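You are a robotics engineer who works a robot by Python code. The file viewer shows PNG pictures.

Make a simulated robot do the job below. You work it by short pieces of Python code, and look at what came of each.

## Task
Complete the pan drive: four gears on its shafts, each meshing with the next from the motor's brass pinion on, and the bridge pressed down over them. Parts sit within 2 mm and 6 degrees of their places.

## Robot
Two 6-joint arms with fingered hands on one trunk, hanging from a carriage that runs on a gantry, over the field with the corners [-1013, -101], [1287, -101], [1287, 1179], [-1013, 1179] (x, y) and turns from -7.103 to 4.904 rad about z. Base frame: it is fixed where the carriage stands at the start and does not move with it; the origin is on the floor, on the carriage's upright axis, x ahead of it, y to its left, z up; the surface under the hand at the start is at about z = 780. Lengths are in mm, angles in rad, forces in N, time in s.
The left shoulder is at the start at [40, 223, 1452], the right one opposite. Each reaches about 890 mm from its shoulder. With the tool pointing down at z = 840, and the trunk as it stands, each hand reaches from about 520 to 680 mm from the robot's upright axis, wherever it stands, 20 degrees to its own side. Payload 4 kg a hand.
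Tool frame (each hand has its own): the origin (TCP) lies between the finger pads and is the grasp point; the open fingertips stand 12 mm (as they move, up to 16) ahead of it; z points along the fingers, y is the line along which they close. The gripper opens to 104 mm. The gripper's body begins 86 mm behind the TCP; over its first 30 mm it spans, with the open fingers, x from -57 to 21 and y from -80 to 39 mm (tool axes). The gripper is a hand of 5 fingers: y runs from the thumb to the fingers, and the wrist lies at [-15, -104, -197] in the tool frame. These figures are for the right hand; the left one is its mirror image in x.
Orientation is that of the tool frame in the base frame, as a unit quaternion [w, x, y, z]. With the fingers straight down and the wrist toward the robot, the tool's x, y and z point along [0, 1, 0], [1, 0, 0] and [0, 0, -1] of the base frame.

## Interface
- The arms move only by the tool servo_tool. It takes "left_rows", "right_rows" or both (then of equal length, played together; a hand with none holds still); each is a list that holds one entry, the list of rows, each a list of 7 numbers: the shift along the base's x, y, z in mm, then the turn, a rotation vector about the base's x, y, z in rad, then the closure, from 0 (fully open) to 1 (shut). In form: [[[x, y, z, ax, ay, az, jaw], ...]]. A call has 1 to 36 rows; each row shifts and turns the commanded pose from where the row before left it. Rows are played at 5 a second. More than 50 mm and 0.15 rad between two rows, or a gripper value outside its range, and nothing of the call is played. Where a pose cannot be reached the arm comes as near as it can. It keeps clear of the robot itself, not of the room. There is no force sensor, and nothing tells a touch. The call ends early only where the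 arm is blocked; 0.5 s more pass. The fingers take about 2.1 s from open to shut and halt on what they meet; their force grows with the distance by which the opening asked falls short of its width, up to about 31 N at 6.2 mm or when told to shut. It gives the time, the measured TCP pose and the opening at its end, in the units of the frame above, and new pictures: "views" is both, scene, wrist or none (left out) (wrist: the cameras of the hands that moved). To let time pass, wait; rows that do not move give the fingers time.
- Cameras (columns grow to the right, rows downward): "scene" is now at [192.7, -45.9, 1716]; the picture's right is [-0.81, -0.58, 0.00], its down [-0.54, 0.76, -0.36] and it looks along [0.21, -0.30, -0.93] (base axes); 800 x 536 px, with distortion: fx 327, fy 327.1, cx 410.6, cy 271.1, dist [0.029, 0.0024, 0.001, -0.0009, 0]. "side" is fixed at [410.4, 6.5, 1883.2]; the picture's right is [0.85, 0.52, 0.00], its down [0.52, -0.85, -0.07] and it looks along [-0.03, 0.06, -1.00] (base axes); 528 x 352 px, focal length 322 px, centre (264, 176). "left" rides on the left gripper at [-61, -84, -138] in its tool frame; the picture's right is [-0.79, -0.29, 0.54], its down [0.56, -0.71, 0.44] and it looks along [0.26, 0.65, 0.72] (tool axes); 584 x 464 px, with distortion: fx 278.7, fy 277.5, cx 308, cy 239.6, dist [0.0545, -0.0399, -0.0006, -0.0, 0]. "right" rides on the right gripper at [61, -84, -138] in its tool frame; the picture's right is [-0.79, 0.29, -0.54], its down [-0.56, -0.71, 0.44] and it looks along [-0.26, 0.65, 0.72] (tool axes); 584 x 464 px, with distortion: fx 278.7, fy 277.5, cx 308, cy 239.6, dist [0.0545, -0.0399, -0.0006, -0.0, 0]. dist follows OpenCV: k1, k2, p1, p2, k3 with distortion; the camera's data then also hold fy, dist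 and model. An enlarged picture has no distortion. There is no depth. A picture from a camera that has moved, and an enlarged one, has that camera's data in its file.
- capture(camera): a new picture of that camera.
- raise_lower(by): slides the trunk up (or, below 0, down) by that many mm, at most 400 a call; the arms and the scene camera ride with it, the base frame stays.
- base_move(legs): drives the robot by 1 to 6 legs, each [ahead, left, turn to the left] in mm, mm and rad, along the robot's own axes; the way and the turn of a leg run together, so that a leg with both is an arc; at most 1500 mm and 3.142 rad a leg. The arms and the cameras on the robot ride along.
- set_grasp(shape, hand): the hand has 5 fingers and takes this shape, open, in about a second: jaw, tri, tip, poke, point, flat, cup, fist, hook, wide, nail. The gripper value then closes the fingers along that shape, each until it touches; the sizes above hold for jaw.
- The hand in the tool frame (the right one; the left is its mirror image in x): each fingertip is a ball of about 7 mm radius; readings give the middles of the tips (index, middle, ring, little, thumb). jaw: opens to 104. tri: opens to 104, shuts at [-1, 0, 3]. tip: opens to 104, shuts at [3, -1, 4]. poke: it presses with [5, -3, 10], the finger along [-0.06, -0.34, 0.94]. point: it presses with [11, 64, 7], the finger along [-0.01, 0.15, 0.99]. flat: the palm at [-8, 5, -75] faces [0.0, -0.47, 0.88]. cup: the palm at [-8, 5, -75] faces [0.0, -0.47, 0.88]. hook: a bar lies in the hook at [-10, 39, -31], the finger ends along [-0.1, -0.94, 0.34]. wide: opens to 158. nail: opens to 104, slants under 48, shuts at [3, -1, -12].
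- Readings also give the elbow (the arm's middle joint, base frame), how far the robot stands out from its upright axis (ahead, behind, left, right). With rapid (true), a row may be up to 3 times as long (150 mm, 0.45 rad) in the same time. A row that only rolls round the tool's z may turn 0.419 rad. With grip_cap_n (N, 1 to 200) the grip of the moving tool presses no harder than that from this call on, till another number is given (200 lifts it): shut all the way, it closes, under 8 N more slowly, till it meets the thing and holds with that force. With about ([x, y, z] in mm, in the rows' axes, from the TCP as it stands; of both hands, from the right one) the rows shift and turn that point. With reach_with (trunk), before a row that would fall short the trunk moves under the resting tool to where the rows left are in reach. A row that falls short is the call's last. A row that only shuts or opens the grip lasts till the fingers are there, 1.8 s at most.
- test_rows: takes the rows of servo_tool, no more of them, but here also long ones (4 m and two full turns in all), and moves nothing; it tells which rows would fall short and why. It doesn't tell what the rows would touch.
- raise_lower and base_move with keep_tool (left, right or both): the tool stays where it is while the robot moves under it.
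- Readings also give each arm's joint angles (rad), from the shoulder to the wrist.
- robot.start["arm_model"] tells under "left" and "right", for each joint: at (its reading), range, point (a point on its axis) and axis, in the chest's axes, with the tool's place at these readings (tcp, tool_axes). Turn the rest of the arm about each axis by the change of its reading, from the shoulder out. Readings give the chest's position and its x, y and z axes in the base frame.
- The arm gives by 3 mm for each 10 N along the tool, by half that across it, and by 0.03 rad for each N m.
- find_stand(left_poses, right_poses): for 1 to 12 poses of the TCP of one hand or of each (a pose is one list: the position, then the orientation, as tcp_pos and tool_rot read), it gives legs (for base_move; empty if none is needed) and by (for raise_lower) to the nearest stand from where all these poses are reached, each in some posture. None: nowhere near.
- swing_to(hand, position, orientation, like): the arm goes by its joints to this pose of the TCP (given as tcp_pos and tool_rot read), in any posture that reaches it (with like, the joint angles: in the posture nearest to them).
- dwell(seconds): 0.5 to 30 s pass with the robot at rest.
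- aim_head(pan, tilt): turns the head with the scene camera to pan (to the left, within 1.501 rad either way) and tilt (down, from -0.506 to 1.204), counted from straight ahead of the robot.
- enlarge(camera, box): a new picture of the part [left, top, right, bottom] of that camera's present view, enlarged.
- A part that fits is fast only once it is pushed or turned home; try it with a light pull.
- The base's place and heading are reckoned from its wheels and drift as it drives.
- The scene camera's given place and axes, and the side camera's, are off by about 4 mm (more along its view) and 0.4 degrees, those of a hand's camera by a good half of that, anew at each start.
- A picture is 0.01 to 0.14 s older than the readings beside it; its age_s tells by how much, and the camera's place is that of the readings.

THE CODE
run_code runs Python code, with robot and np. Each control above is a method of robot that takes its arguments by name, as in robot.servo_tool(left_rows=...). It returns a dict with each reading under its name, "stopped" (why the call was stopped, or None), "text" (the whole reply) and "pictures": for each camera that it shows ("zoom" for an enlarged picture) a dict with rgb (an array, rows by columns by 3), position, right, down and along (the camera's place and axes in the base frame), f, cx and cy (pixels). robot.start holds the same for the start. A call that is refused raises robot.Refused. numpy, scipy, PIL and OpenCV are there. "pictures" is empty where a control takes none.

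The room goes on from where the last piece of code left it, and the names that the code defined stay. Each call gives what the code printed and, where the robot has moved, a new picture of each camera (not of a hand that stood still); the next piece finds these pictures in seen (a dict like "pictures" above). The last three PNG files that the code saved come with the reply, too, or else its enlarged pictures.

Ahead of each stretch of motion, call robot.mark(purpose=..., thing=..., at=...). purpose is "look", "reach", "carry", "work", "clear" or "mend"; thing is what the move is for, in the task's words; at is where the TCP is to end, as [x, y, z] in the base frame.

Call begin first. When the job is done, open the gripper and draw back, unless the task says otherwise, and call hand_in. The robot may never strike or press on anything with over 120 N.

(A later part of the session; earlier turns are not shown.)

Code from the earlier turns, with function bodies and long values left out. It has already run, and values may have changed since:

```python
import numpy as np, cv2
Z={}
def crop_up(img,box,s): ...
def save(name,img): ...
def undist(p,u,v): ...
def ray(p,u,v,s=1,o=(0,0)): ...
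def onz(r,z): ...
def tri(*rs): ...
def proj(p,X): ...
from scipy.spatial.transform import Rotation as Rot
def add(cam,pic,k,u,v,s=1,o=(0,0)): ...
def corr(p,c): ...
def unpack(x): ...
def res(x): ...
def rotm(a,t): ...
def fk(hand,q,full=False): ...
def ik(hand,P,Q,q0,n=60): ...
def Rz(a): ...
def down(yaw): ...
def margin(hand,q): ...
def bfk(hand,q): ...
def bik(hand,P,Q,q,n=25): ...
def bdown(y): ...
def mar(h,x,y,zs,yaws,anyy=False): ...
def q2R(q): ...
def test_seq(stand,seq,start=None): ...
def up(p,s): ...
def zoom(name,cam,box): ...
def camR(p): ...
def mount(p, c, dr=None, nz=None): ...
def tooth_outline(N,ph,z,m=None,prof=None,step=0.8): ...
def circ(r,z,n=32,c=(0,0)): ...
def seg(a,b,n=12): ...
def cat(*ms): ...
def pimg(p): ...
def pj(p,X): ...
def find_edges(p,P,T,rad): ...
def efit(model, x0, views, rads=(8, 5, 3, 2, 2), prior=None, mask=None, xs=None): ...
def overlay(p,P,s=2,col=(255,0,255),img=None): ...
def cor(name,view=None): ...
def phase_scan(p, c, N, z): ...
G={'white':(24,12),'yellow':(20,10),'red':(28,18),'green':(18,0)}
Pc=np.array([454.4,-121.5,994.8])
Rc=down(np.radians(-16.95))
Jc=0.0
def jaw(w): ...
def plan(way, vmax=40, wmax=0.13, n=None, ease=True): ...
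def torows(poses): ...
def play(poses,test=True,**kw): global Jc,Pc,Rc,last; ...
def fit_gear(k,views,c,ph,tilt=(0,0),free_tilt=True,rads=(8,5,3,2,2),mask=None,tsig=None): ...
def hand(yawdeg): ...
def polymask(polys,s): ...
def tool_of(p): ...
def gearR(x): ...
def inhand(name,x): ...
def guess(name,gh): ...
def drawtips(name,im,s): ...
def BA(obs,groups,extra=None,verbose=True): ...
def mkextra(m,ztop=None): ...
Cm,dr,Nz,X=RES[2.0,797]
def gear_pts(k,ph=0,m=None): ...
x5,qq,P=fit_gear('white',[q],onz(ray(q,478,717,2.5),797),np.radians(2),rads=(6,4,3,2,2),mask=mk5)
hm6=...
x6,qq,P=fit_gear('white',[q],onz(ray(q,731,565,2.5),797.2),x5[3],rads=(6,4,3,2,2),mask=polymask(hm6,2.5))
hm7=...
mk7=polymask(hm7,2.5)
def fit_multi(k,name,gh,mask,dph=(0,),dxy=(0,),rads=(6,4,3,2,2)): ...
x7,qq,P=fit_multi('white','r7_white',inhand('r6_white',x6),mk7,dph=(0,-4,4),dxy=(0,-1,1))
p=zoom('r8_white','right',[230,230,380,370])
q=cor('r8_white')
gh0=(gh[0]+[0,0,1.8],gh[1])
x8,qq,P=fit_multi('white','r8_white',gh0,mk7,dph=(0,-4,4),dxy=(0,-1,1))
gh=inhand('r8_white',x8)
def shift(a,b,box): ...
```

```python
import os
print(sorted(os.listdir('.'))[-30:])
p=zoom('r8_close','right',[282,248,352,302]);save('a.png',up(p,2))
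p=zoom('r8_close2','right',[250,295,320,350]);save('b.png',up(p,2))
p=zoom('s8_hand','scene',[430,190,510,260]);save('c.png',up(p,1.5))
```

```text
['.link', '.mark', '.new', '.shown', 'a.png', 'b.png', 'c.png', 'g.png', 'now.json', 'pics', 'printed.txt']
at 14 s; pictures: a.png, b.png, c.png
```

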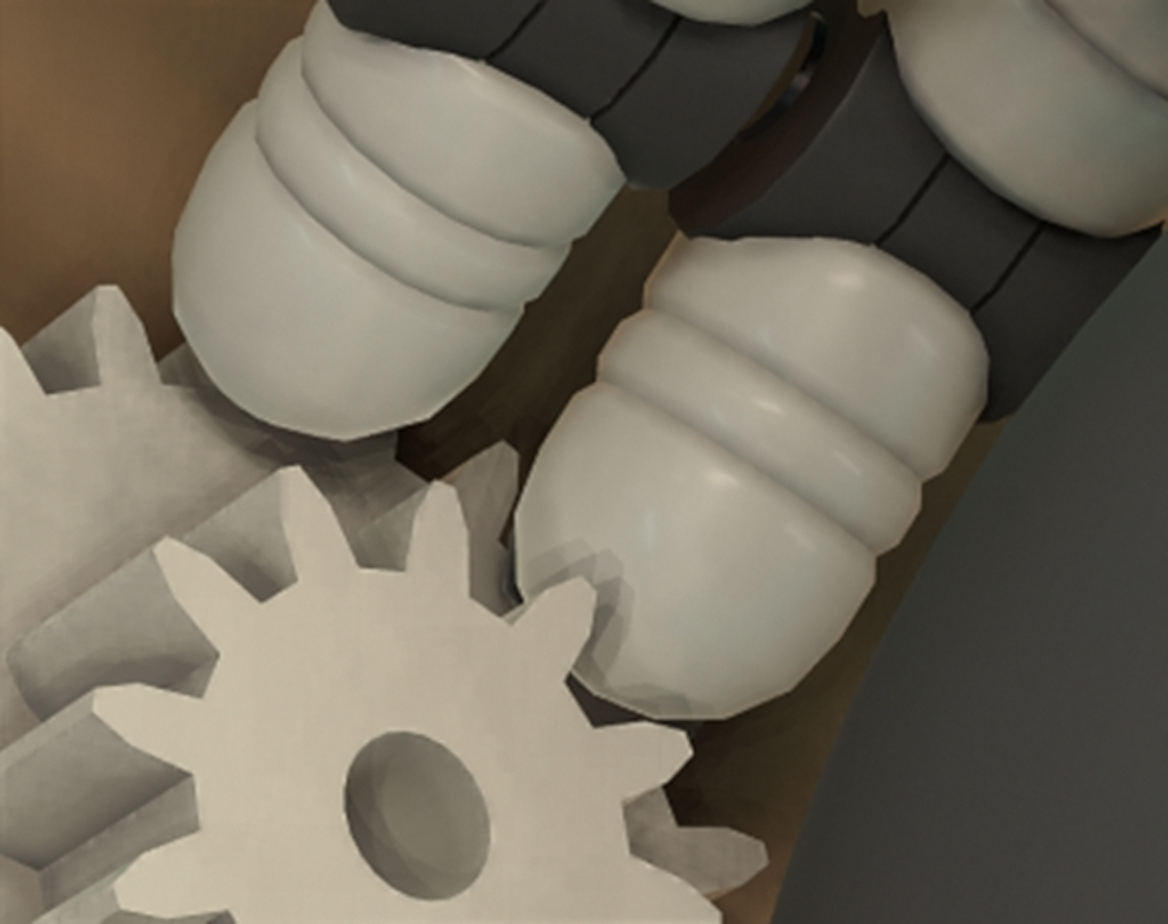

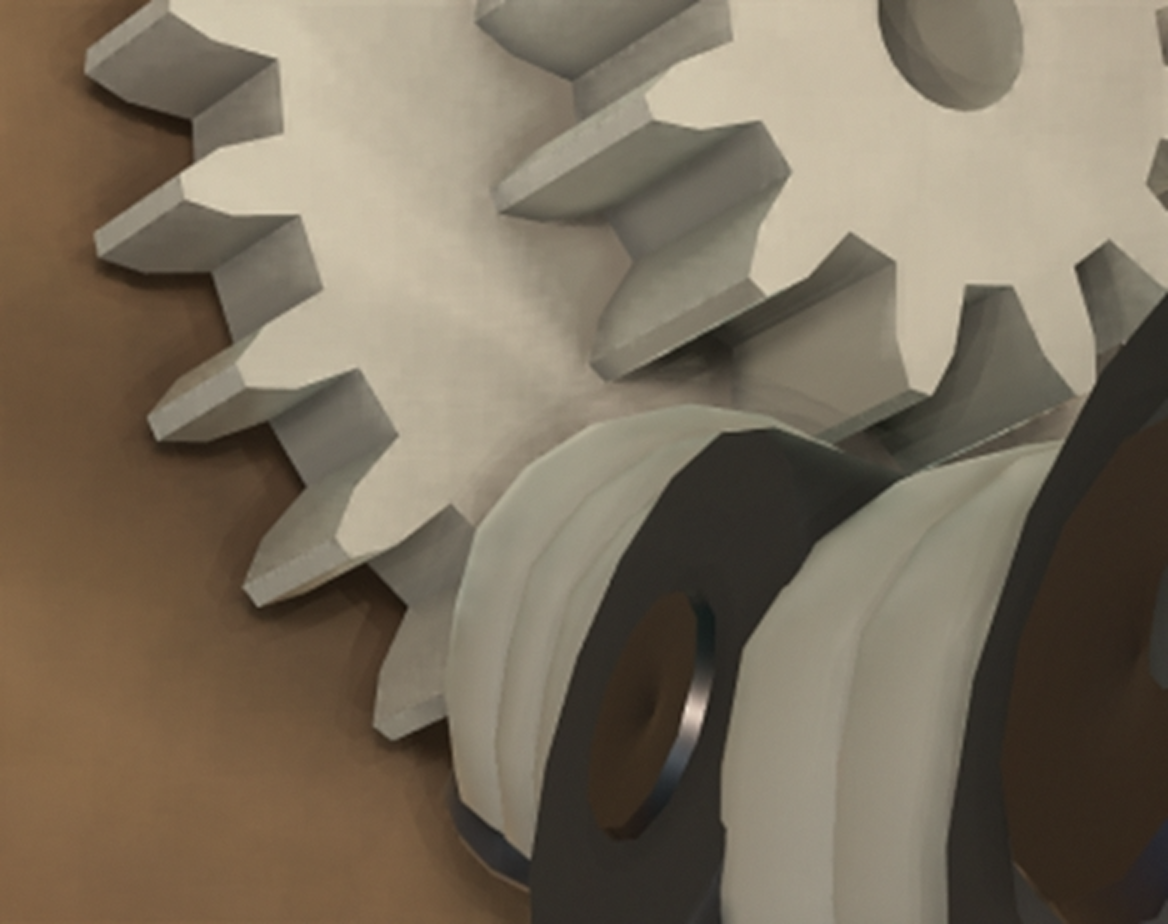

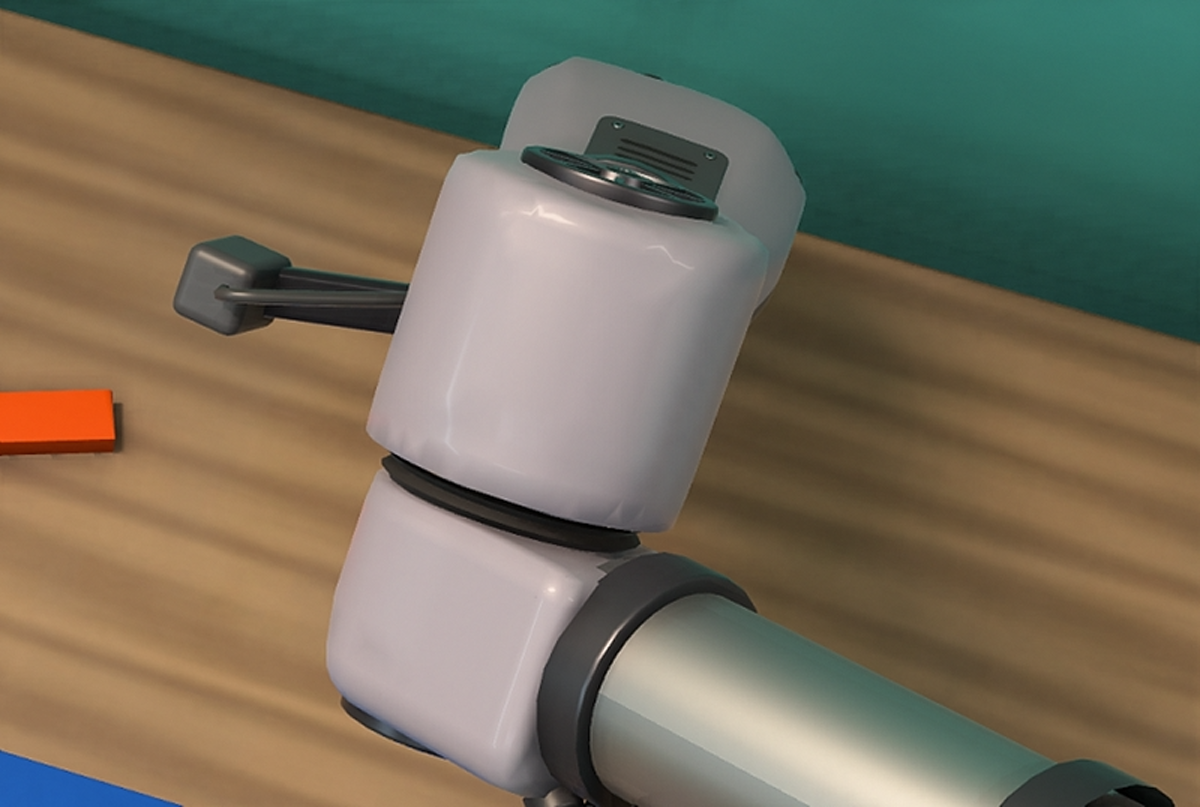

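```python
robot.mark(purpose='carry',thing='white gear to the first shaft',at=[423,-100,841])
r=play(plan([(Pc+[0,0,35],Rc,Jc)],vmax=14))
p=zoom('r9_white','right',[230,230,380,370]);q=cor('r9_white')
x9,qq,P=fit_multi('white','r9_white',gh,mk7,dph=(0,-4,4),dxy=(0,-1,1));gh=inhand('r9_white',x9)
print(x9[:3],np.degrees(x9[3:]),qq,gh[0],gh[1][:,2])
save('a.png',drawtips('r9_white',overlay(q,P,2.5),2.5))
```

```text
t 14.8 stopped None cmd [ 320.05 -316.45  835.  ] tcp-cmd [-1.15 -0.05 -0.4 ] cam-based [-0.77 -0.27 -0.08] rot err deg [0.17 0.07 0.09] width 30.8
 tips [[7.3, 24.2, 3.8], [-9.9, 22.6, 3.0], [-26.7, 17.1, 0.0], [-47.2, 18.4, -12.2], [-1.0, -22.4, 2.8]] q [-0.084, 0.426, 0.0, 1.21, -0.288, -0.998, 1.527]
[ 318.31 -317.72  833.55] [ 3.8   0.28 -0.26] (0.09, 174, 176) [-0.87  1.31  1.24] [-0.    0.04 -1.  ]
at 15 s; pictures: scene, right, side, a.png
```

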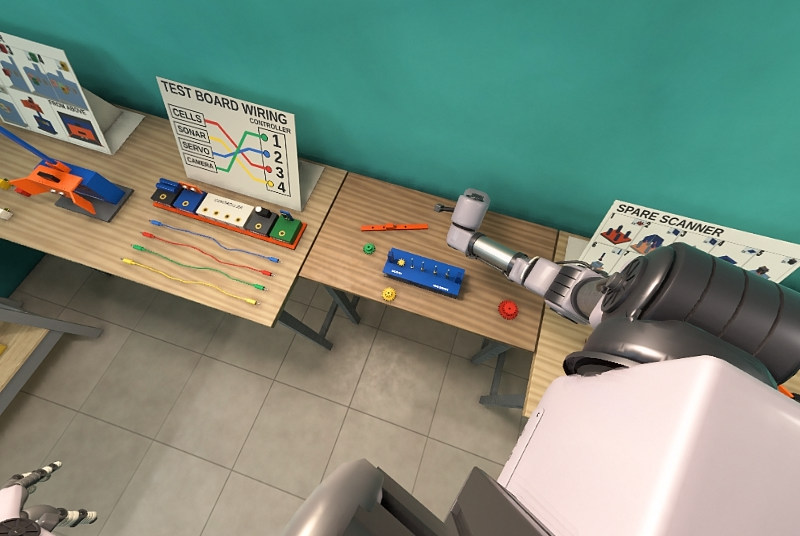

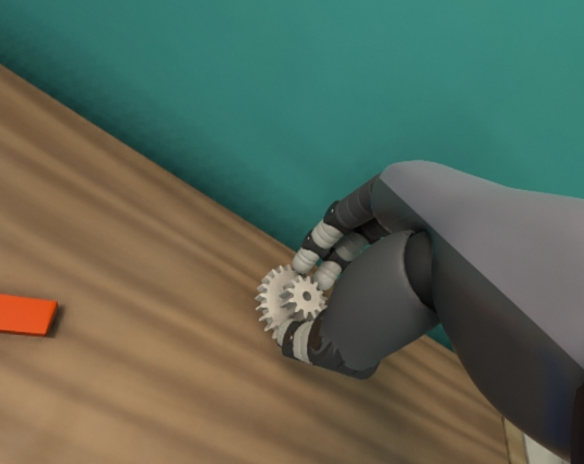

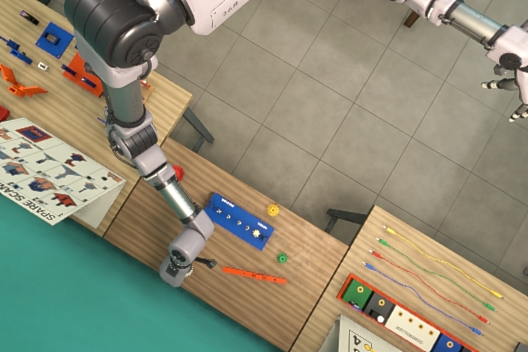

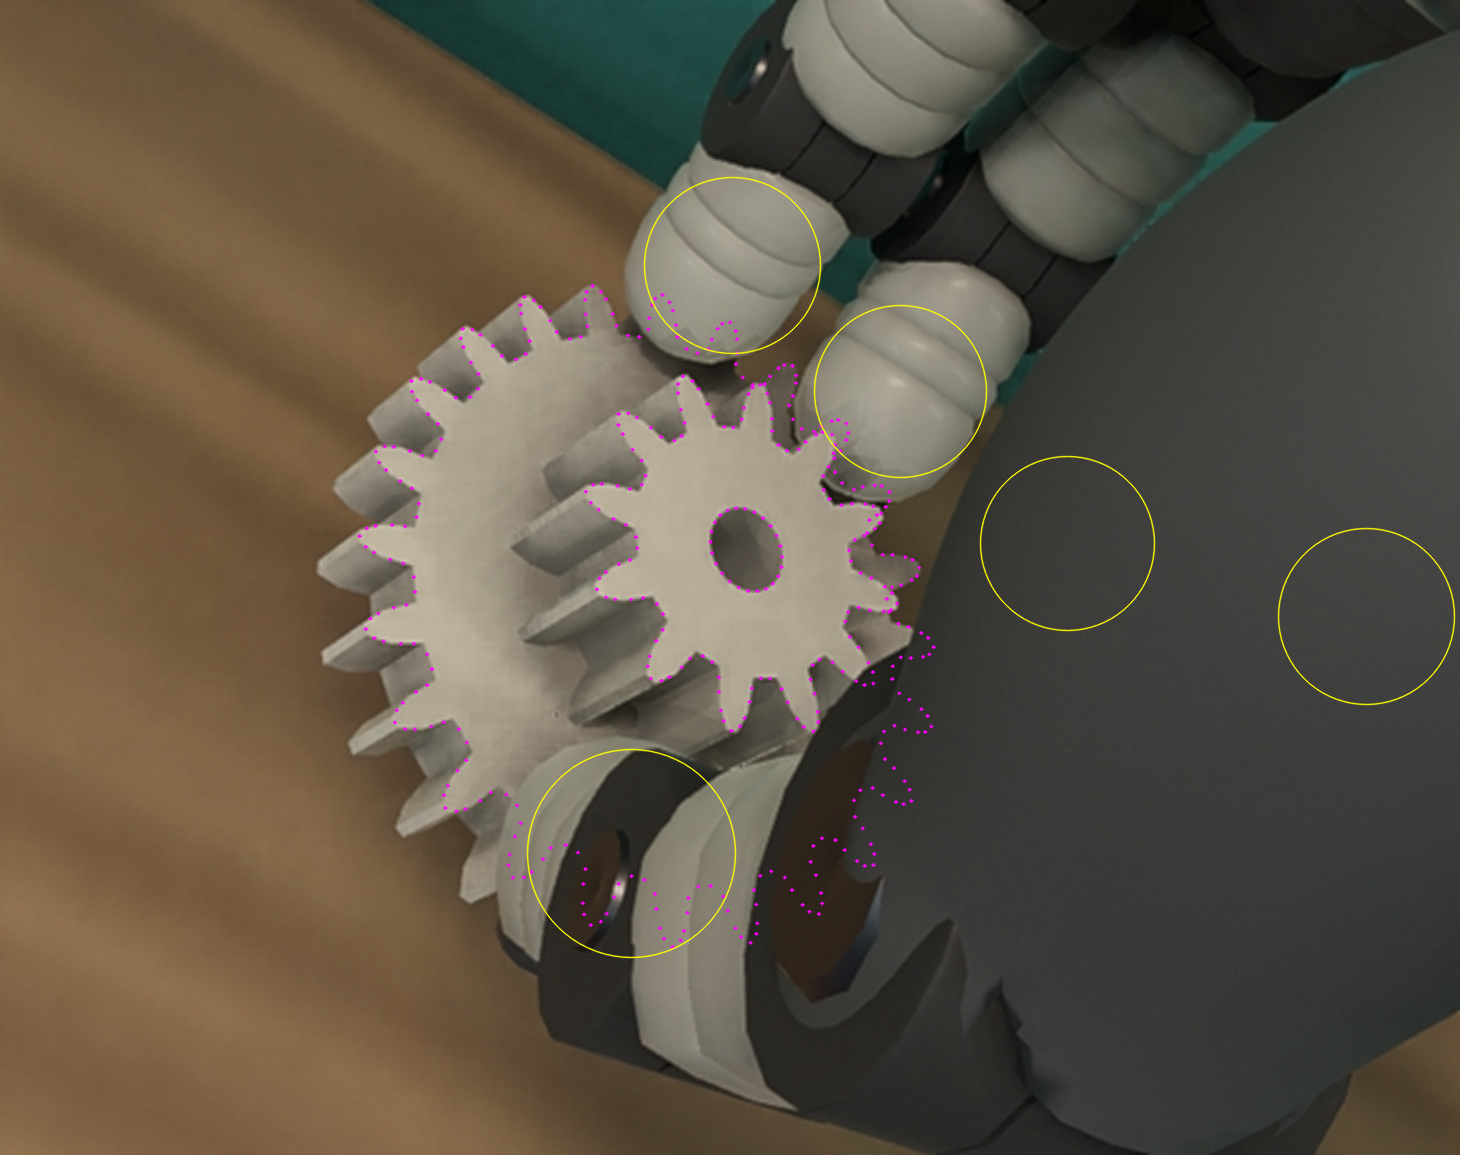

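```python
SX=[0,-32,-70,-106]
def base_local(d,campos=None,parts='all'):
    # d: plate x0,x1,hy,z ; post1 x0,x1,hy,z ; post2 x0,x1 ; pinion phase,z ; shaft r ; collar r, z1..z4
    x0,x1,hy,zp,a0,a1,ph,zt,b0,b1,pph,pz,rs,rc=d[:14];cz=d[14:18]
    ms=[seg([x0,-hy,zp],[x1,-hy,zp],60),seg([x0,hy,zp],[x1,hy,zp],60),seg([x0,-hy,zp],[x0,hy,zp],24),seg([x1,-hy,zp],[x1,hy,zp],24)]
    for u,v in((a0,a1),(b0,b1)):
        ms+=[seg([u,-ph,zt],[v,-ph,zt],8),seg([u,ph,zt],[v,ph,zt],8),seg([u,-ph,zt],[u,ph,zt],10),seg([v,-ph,zt],[v,ph,zt],10)]
        for xx in(u,v):
            for yy in(-ph,ph):
                hidden=(campos[0]-xx)*(xx-(u+v)/2)<0 and (campos[1]-yy)*yy<0
                m=seg([xx,yy,zt],[xx,yy,zp],10)
                ms.append((m[0]+(1e4 if hidden else 0)*np.array([0,0,-1.])+(1e4 if hidden else 0)*np.array([1.,0,0]),m[1]))
    P,T=tooth_outline(10,pph,pz,prof=PPROF);ms.append((P+[34,0,0],T))
    for i,sx in enumerate(SX):
        v=np.array([campos[0]-sx,campos[1]]);v/=np.linalg.norm(v);n=np.array([-v[1],v[0]])
        for sg in(-1,1):
            e=np.array([sx,0])+sg*rs*n;ms.append(seg([*e,-3.5],[*e,cz[i]+4],10))
        P,T=circ(rc,cz[i],16,(sx,0));ms.append((P,T))
    return cat(*ms)
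PPROF=[(-2.57,1.47),(0,1.1),(1.69,0.3)]
V=[cor('r2_base','right2'),cor('s2_base','scene2'),cor('s_base','scene'),cor('d_base','side'),cor('r_base','right')]
pph=phase_scan(V[0],X['pin'],10,X['pin'][2]-1);print(np.degrees(pph))
d0=[-151.1,78.5,41.7,-62.1,60.2,71.5,7.7,-10.9,-143.7,-132.5,pph,-49.3,3,4.5,-59.5,-49.5,-39.7,-31.2]
B0=np.array([422.75,-101.0,881.9])
def model(x,i):
    o=np.array([x[18],x[19],B0[2]]);R=Rz(x[20]);P,T=base_local(x,R.T@(V[i]['position']-o))
    return P@R.T+o+x[21+3*i:24+3*i],T@R.T
x,qq=efit(model,np.r_[d0,B0[:2],0,np.zeros(15)],V,rads=(4,3,2,2),prior=lambda x:np.r_[x[21:]/0.15])
print(qq,x[:21].round(2).tolist(),np.degrees(x[10]),np.degrees(x[20]),x[21:])
BD=x[:18].copy();BX=np.array([x[18],x[19],B0[2],0,0,x[20]])
save('a.png',overlay(V[1],model(x,1)[0],2));save('b.png',overlay(V[0],model(x,0)[0],2.5))
```

```text
-0.13761580787895986
(0.23, 2015, 2187) [-151.11, 78.92, 41.99, -62.46, 60.3, 71.85, 7.91, -11.01, -143.66, -132.15, -0.0, -50.26, 2.94, 4.48, -58.26, -48.9, -40.03, -30.96, 422.87, -101.06, 0.0] -0.00612133154400771 0.005134794715164407 [-0.2   0.08  0.01 -0.03 -0.12 -0.03  0.07  0.   -0.   -0.34 -0.02  0.04  0.03  0.73 -0.47]
at 15 s; pictures: a.png, b.png
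```

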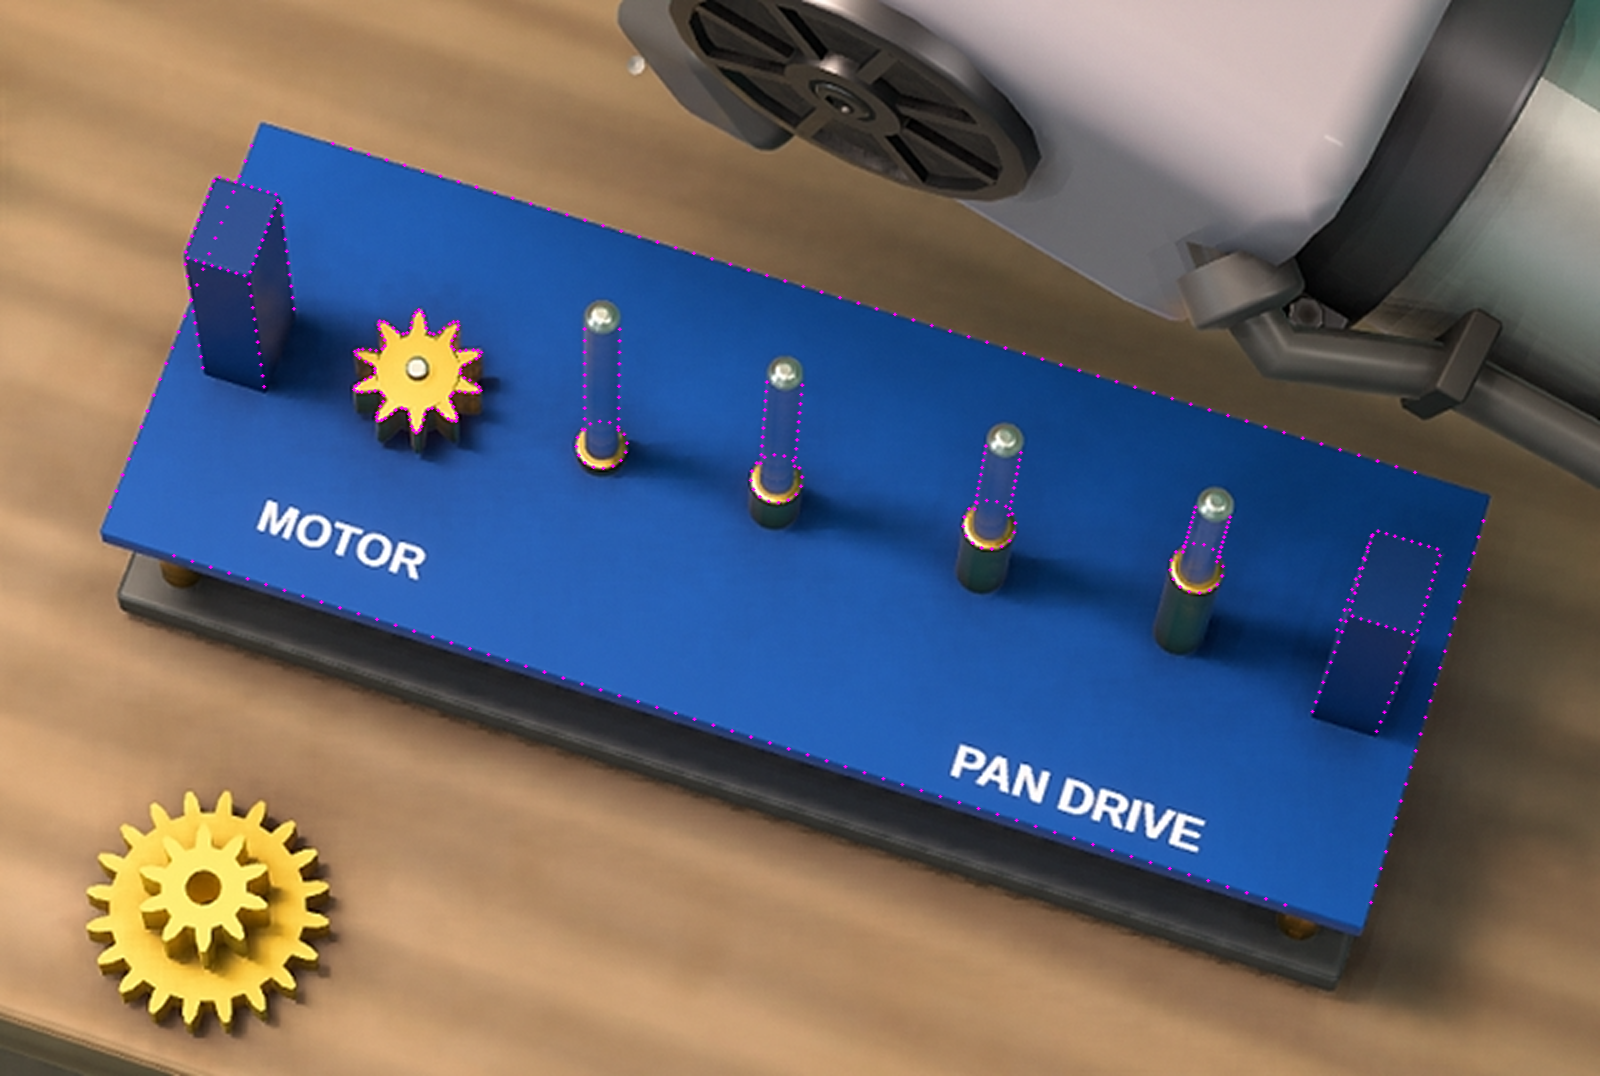

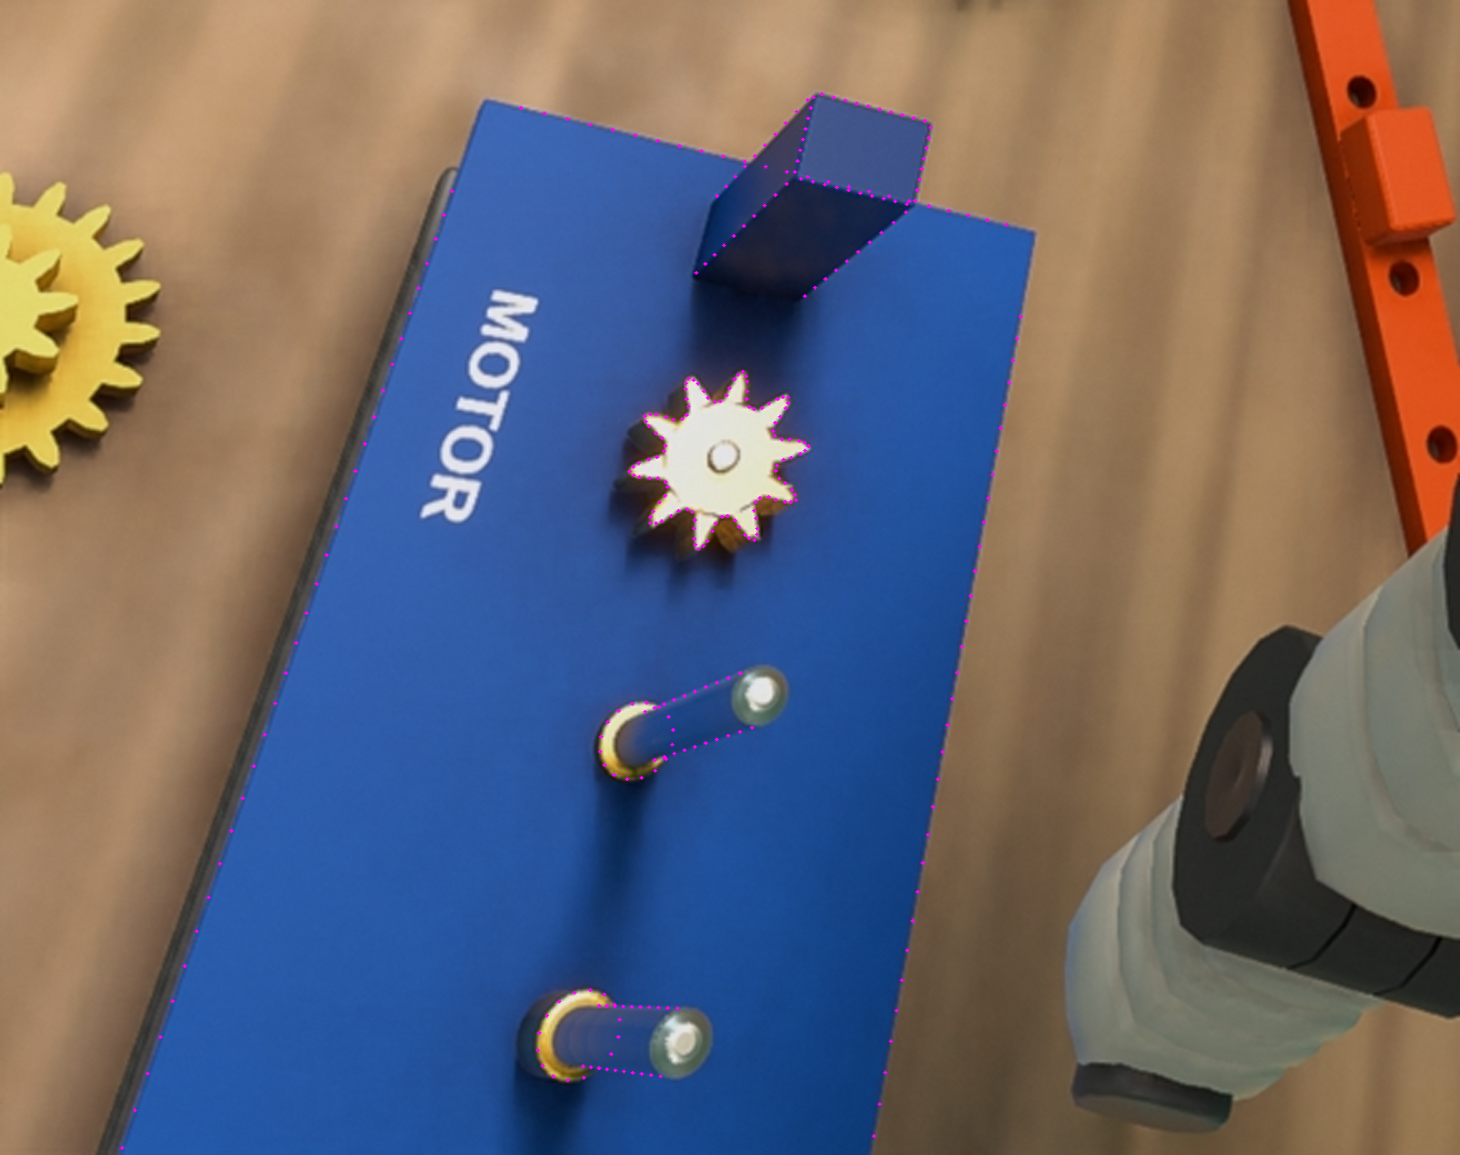

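```python
def tool_for(gh,c,ph):
    R=Rz(ph)@gh[1].T; return np.array(c,float)-R@gh[0],R
def nearest(ph,ref,N): p=2*np.pi/N;return ref+((ph-ref+p/2)%p-p/2)
SH=[BX[:3]+[s,0,0] for s in SX]
Pt,Rt=tool_for(gh,SH[0]+[0,0,17+8],np.radians(7.5));print(Pt)
r=play(plan([([345,-262,885],Rc,Jc),([400,-160,916],Rt,Jc),(Pt+[0,0,6],Rt,Jc),(Pt,Rt,Jc)],vmax=32))
p=zoom('r10_g','right',[230,230,380,370]);p=zoom('r10_b','right',[130,170,400,440]);save('a.png',up(p,2.5))
```

```text
[423.72 -99.68 908.09]
t 17.5 stopped None cmd [423.72 -99.68 908.09] tcp-cmd [-0.12 -0.62 -0.69] cam-based [-1.1  -0.42 -0.32] rot err deg [ 0.12 -0.1   0.12] width 31.6
 tips [[7.6, 24.7, 4.3], [-9.9, 22.6, 3.0], [-26.7, 17.1, 0.0], [-47.2, 18.4, -12.2], [-1.3, -22.2, 2.2]] q [-0.084, -0.106, 0.0, 1.604, -0.77, -1.332, 1.347]
at 17 s; pictures: scene, right, side, a.png
```

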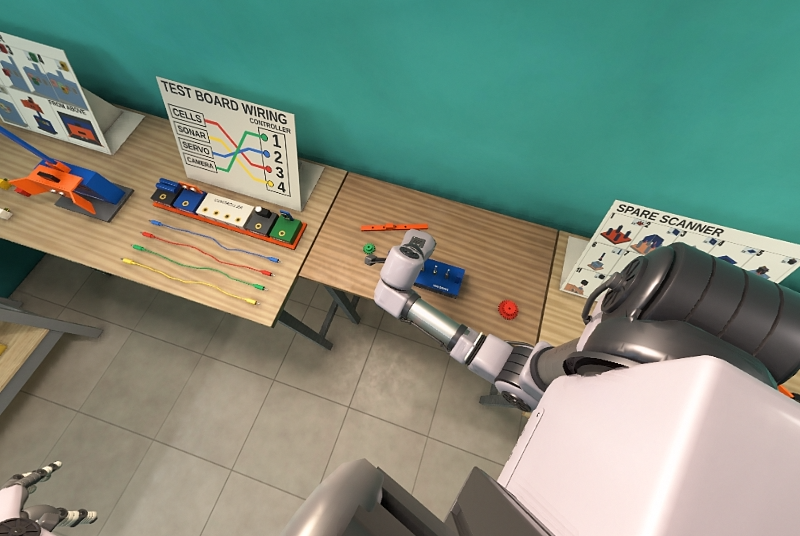

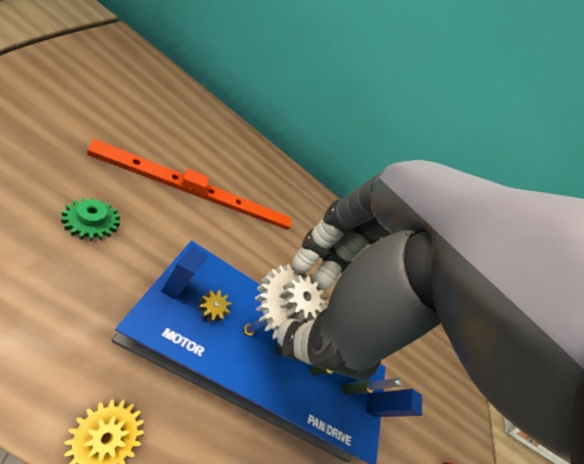

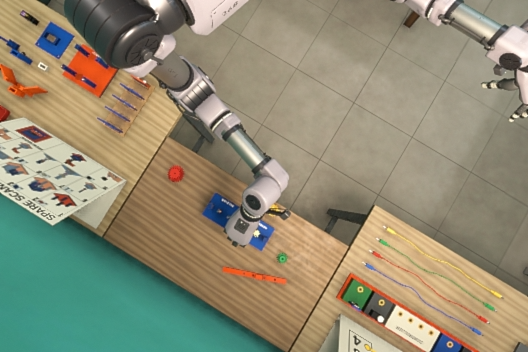

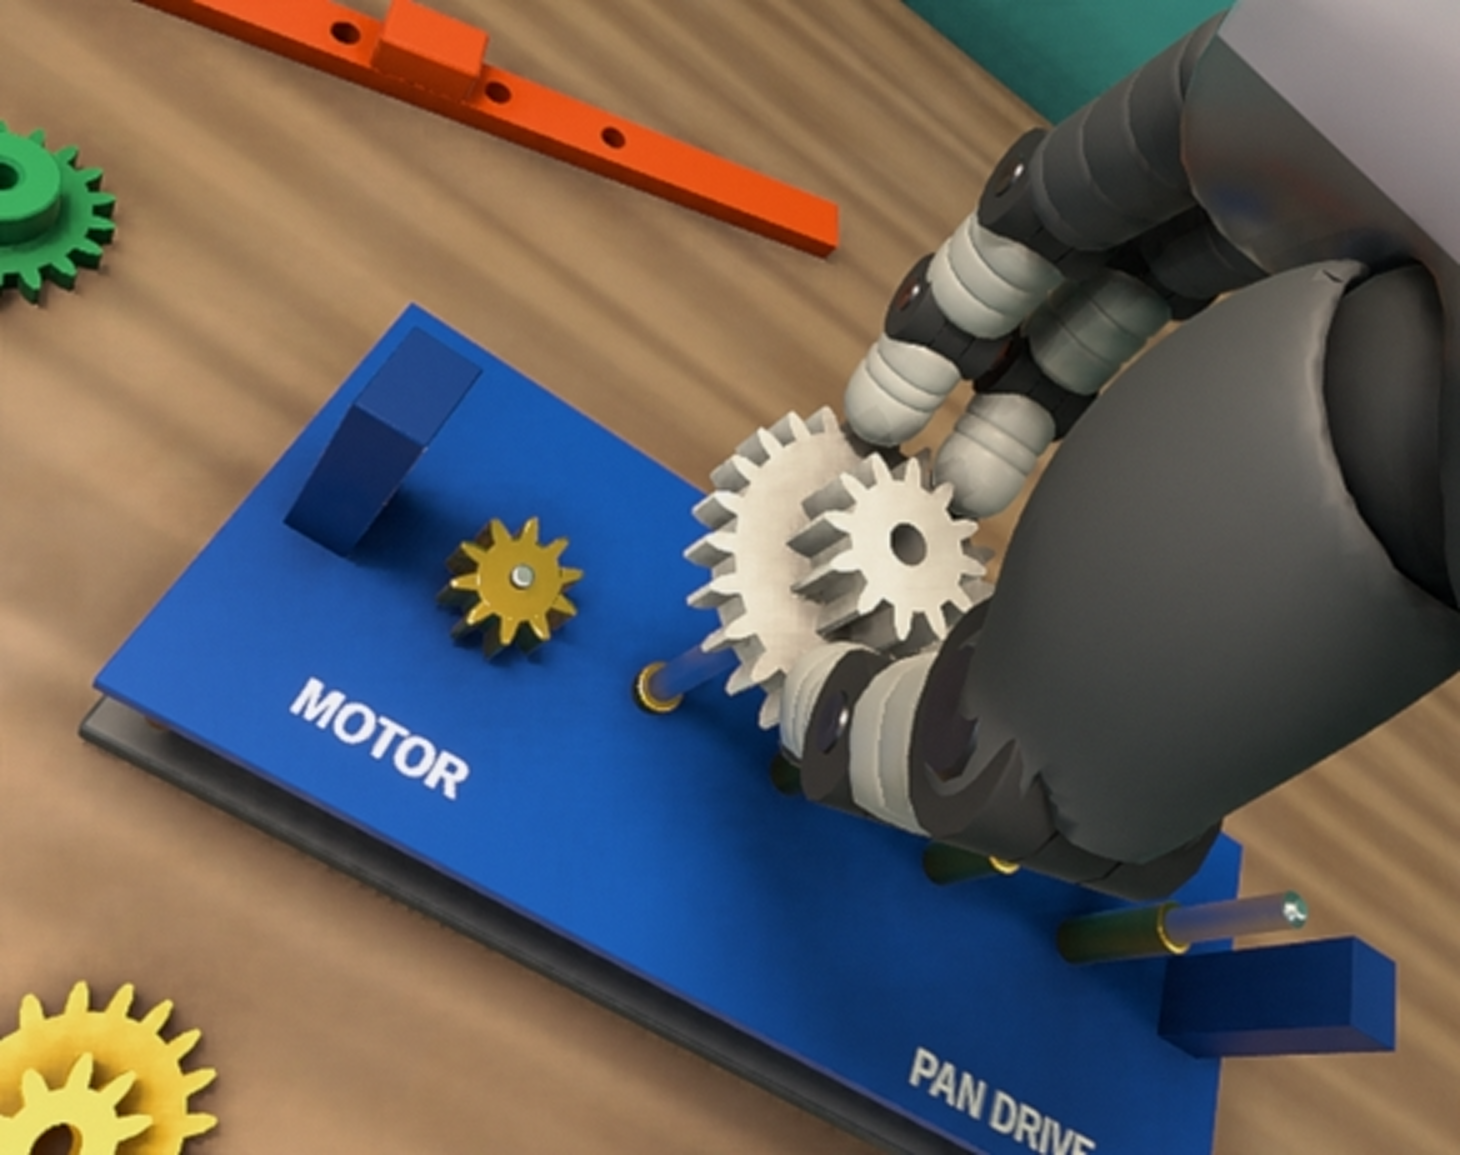

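```python
def npoly(name,pl,s):
    p=Z[name];a=(np.array(pl,float)+.5)/s;return (a-[p['cx'],p['cy']])/p['f']
def nmask(polys,margin=0.004):
    def m(p,P,i):
        D=P-p['position'];u=np.c_[D@p['right'],D@p['down']]/(D@p['along'])[:,None];ok=np.ones(len(u),bool)
        for pl in polys:
            c=(pl*1000).astype(np.float32).reshape(-1,1,2)
            ok&=np.array([cv2.pointPolygonTest(c,(float(a),float(b)),True)<-margin*1000 for a,b in u*1000])
        return ok
    return m
HANDP=npoly('r10_b',[(843,400),(885,290),(980,190),(1030,120),(1220,10),(2500,0),(2500,660),(1460,665),(1225,825),(1210,880),(1170,900),(1020,865),(900,840),(800,790),(778,740),(785,670),(830,638),(890,655),(940,640),(990,595),(1015,505),(975,520),(935,480),(935,440),(890,448),(860,440)],2.5)
def disc_poly(name,c,r,zs):
    p=cor(name);P=np.vstack([circ(r,z,24)[0]+c for z in zs]);D=P-p['position'];u=np.c_[D@p['right'],D@p['down']]/(D@p['along'])[:,None]
    return cv2.convexHull((u*1000).astype(np.float32))[:,0,:].astype(float)/1000
def fit_base(names,mask,x0=None,rads=(8,5,3,2,2)):
    V=[cor(n) for n in names];x0=BX if x0 is None else x0
    P0,T0=base_local(BD,V[0]['position']-BX[:3])
    def model(x,i):
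        R=Rot.from_rotvec(x[3:6]).as_matrix();return P0@R.T+x[:3],T0@R.T
    x,qq=efit(model,x0,V,rads,mask=mask,xs=[1,1,1,.01,.01,.01]);return x,qq,model(x,0)[0]
def to_base(xb,c,R=None):
    Rb=Rot.from_rotvec(xb[3:6]).as_matrix();return Rb.T@(c-xb[:3]),(None if R is None else Rb.T@R)
def angles(R):
    t=np.cross([0,0,1],R[:,2]);Rr=Rot.from_rotvec(t).as_matrix().T@R
    return np.degrees([np.arctan2(Rr[1,0],Rr[0,0]),t[0],t[1]])
zoom('r10_b1','right',[110,232,290,375]);zoom('r10_b2','right',[270,325,445,464])
xg,qq,P=fit_multi('white','r10_g',gh,mk7,dph=(0,-4,4),dxy=(0,-1,1));gh=inhand('r10_g',xg);print(qq,gh[0])
mb=nmask([HANDP,disc_poly('r10_g',xg[:3],26,[-17,-11]),disc_poly('r10_g',xg[:3],14,[0,-11])])
for nm in (['r10_b'],['r10_b1'],['r10_b1','r10_b2']):
    xb,qq,P=fit_base(nm,mb);c,R=to_base(xb,xg[:3],gearR(xg))
    print(nm,qq,xb[:3]-BX[:3],np.degrees(xb[3:]),'gear in base',c,angles(R))
save('a.png',np.hstack([overlay(cor('r10_b1'),P,1.5),overlay(cor('r10_b2'),P,1.5)]))
```

```text
(0.09, 174, 176) [-1.05  1.44  1.21]
['r10_b'] (0.22, 365, 381) [-0.61  0.44  0.35] [ 0.11 -0.01 -0.01] gear in base [-0.52 -0.71 24.14] [ 8.23  0.25 -0.75]
['r10_b1'] (0.26, 226, 244) [-0.91  0.37  0.07] [ 0.01 -0.33  0.08] gear in base [-0.09 -0.68 24.41] [ 8.13  0.35 -0.43]
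['r10_b1', 'r10_b2'] (0.33, 362, 390) [-0.52  0.42  0.38] [ 0.03  0.04 -0.01] gear in base [-0.63 -0.72 24.11] [ 8.23  0.32 -0.8 ]
at 17 s; pictures: a.png
```

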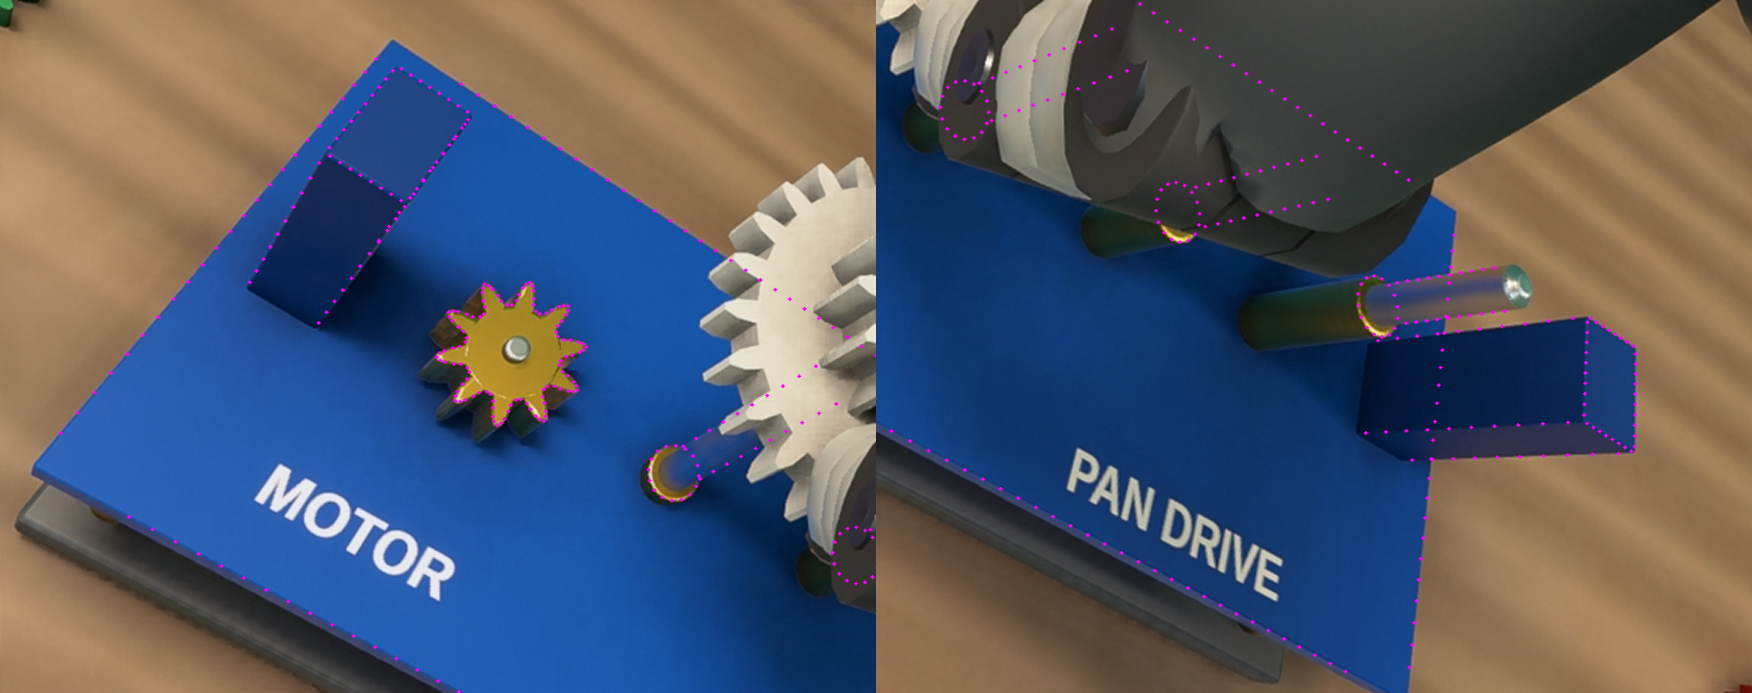

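```python
zoom('r10_yellow','right',[55,390,155,464]);zoom('r10_green','right',[50,188,130,250]);zoom('r10_bridge','right',[80,120,300,250])
def retarget(c,R,c_des,ph_des):
    # c,R: measured gear pose in the gearbox frame; returns the commanded tool pose that brings it to c_des, level, phase ph_des
    dR=Rz(ph_des)@R.T
    g=Pc+Rc@gh[0]
    Rn=dR@Rc; return g+(np.array(c_des)-c)-Rn@gh[0],Rn
xb,qq,P=fit_base(['r10_b'],mb);c,R=to_base(xb,xg[:3],gearR(xg))
Pt,Rt=retarget(c,R,[0,0,21],np.radians(7.5));print(Pt)
poses=[(Pt,Rt,Jc)]+[(Pt-[0,0,d],Rt,Jc) for d in (2,4,6,8.5,11,14)]
r=play(poses)
def look(tag,k,mask,dph=(0,-4,4),extra=(),show=True,bbox=[120,200,430,450]):
    global gh
    zoom(tag+'_g','right',[230,230,380,370]);zoom(tag+'_b','right',bbox)
    xg,qq,P=fit_multi(k,tag+'_g',gh,mask,dph=dph,dxy=(0,-1,1));g2=inhand(tag+'_g',xg)
    print('gear fit',qq,'in hand',g2[0],'moved',g2[0]-gh[0],np.degrees(Rot.from_matrix(g2[1]@gh[1].T).as_rotvec()));gh=g2
    N1,N2=G[k]
    polys=[HANDP,disc_poly(tag+'_g',xg[:3],N1+2,[-17,-11]),disc_poly(tag+'_g',xg[:3],(N2 or 8)+2,[0,-11])]
    for kk,cc in extra: polys+=[disc_poly(tag+'_g',cc,G[kk][0]+2.5,[-17,-11]),disc_poly(tag+'_g',cc,(G[kk][1] or 8)+2.5,[0,-11])]
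    xb,qb,Pb=fit_base([tag+'_b'],nmask(polys));c,R=to_base(xb,xg[:3],gearR(xg))
    print('base fit',qb,xb[:3]-BX[:3],np.degrees(xb[3:]),'GEAR in base',c,angles(R))
    if show:
        q=cor(tag+'_b');save('a.png',overlay(q,Pb,2,img=overlay(q,P[::2],2,col=(0,255,0))))
    return c,R,xb
c,R,xb=look('r11','white',mk7)
```

```text
[424.28 -98.98 904.93]
t 19.2 stopped None cmd [424.28 -98.98 890.93] tcp-cmd [-1.08  0.88  0.97] cam-based [-2.26  0.29  0.62] rot err deg [ 0.13 -0.07  0.15] width 30.4
 tips [[6.9, 19.5, 2.9], [-9.9, 22.6, 3.0], [-26.7, 17.1, 0.0], [-47.2, 18.4, -12.2], [-0.1, -21.1, 1.6]] q [-0.073, -0.106, 0.0, 1.534, -0.787, -1.307, 1.395]
gear fit (0.07, 176, 178) in hand [-0.82  2.43  1.25] moved [0.23 1.   0.04] [0.58 0.37 0.67]
base fit (0.26, 346, 362) [-1.17  0.36  0.67] [-0.01  0.02  0.02] GEAR in base [-0.14 -0.24  7.5 ] [ 6.83  0.7  -0.51]
at 19 s; pictures: scene, right, side, a.png
```

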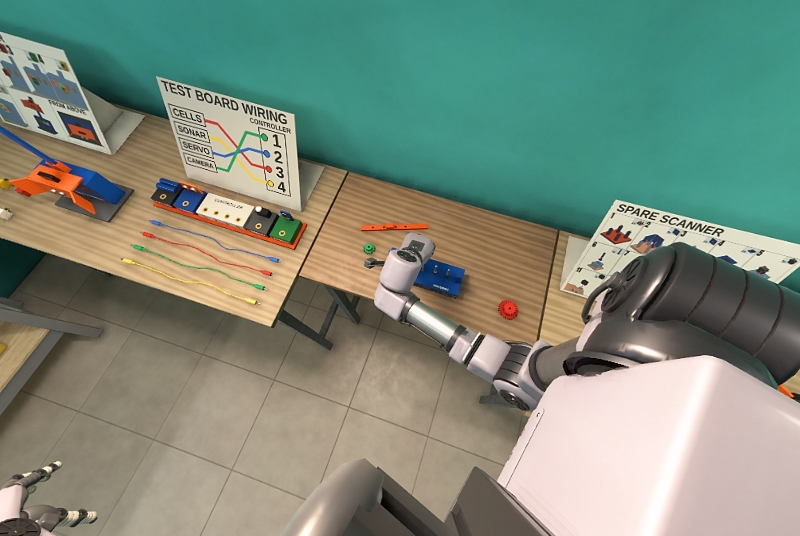

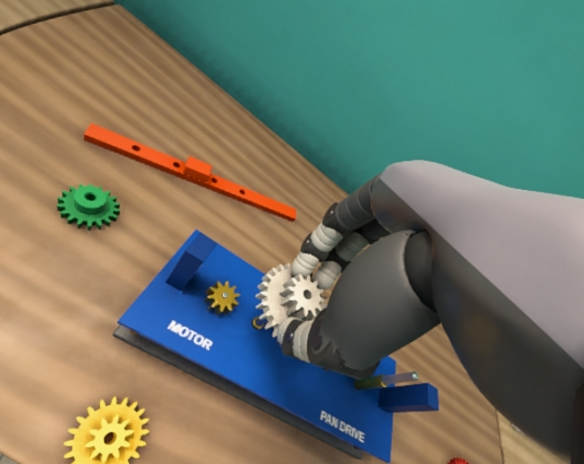

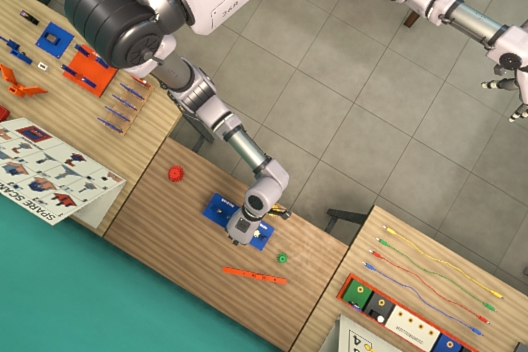

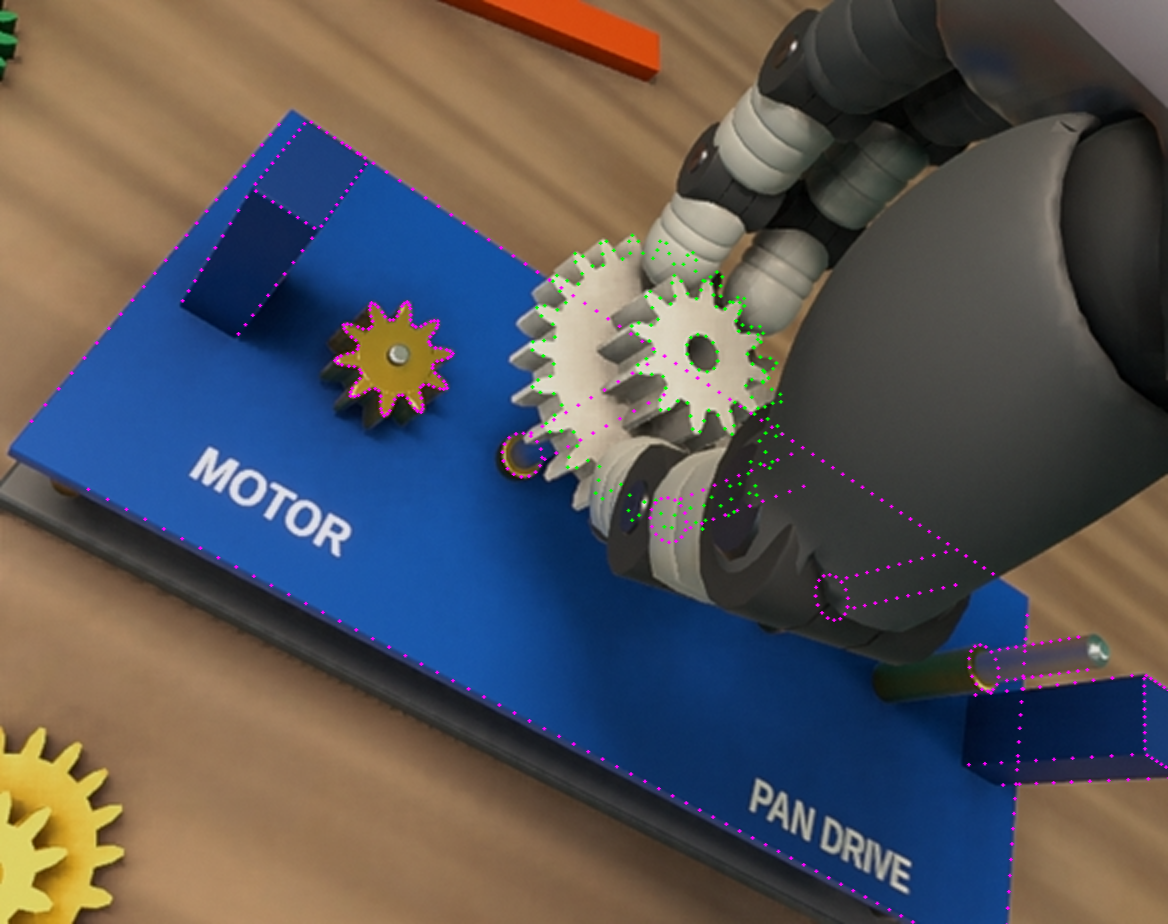

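```python
def spin(deg,dz,dxy=(0,0),tilt=(0,0)):
    g=Pc+Rc@gh[0];Rn=Rot.from_rotvec(np.radians([tilt[0],tilt[1],0])).as_matrix()@Rz(np.radians(deg))@Rc
    return g+[dxy[0],dxy[1],dz]-Rn@gh[0],Rn
Pt,Rt=spin(0.6,-37,(0.1,-0.2),(-0.3,0.2))
r=play(plan([(Pt,Rt,Jc)],vmax=6))
c,R,xb=look('r12','white',mk7)
```

```text
t 21.4 stopped None cmd [424.36 -99.16 853.91] tcp-cmd [-1.36  1.66 -0.71] cam-based [-0.96  0.83 -1.67] rot err deg [ 0.31  0.08 -0.  ] width 28.7
 tips [[6.9, 19.1, 3.1], [-10.4, 20.6, 3.9], [-26.7, 17.1, 0.0], [-47.2, 18.4, -12.2], [-0.1, -21.1, 1.6]] q [-0.059, -0.094, 0.0, 1.391, -0.806, -1.218, 1.482]
gear fit (0.1, 172, 173) in hand [-0.73  2.87  1.32] moved [0.1  0.43 0.07] [-0.37 -0.81  0.26]
base fit (0.26, 268, 280) [-0.75  0.85 -0.53] [-0.06  0.12 -0.02] GEAR in base [  0.12  -0.11 -30.71] [6.99 0.27 0.63]
at 21 s; pictures: scene, right, side, a.png
```

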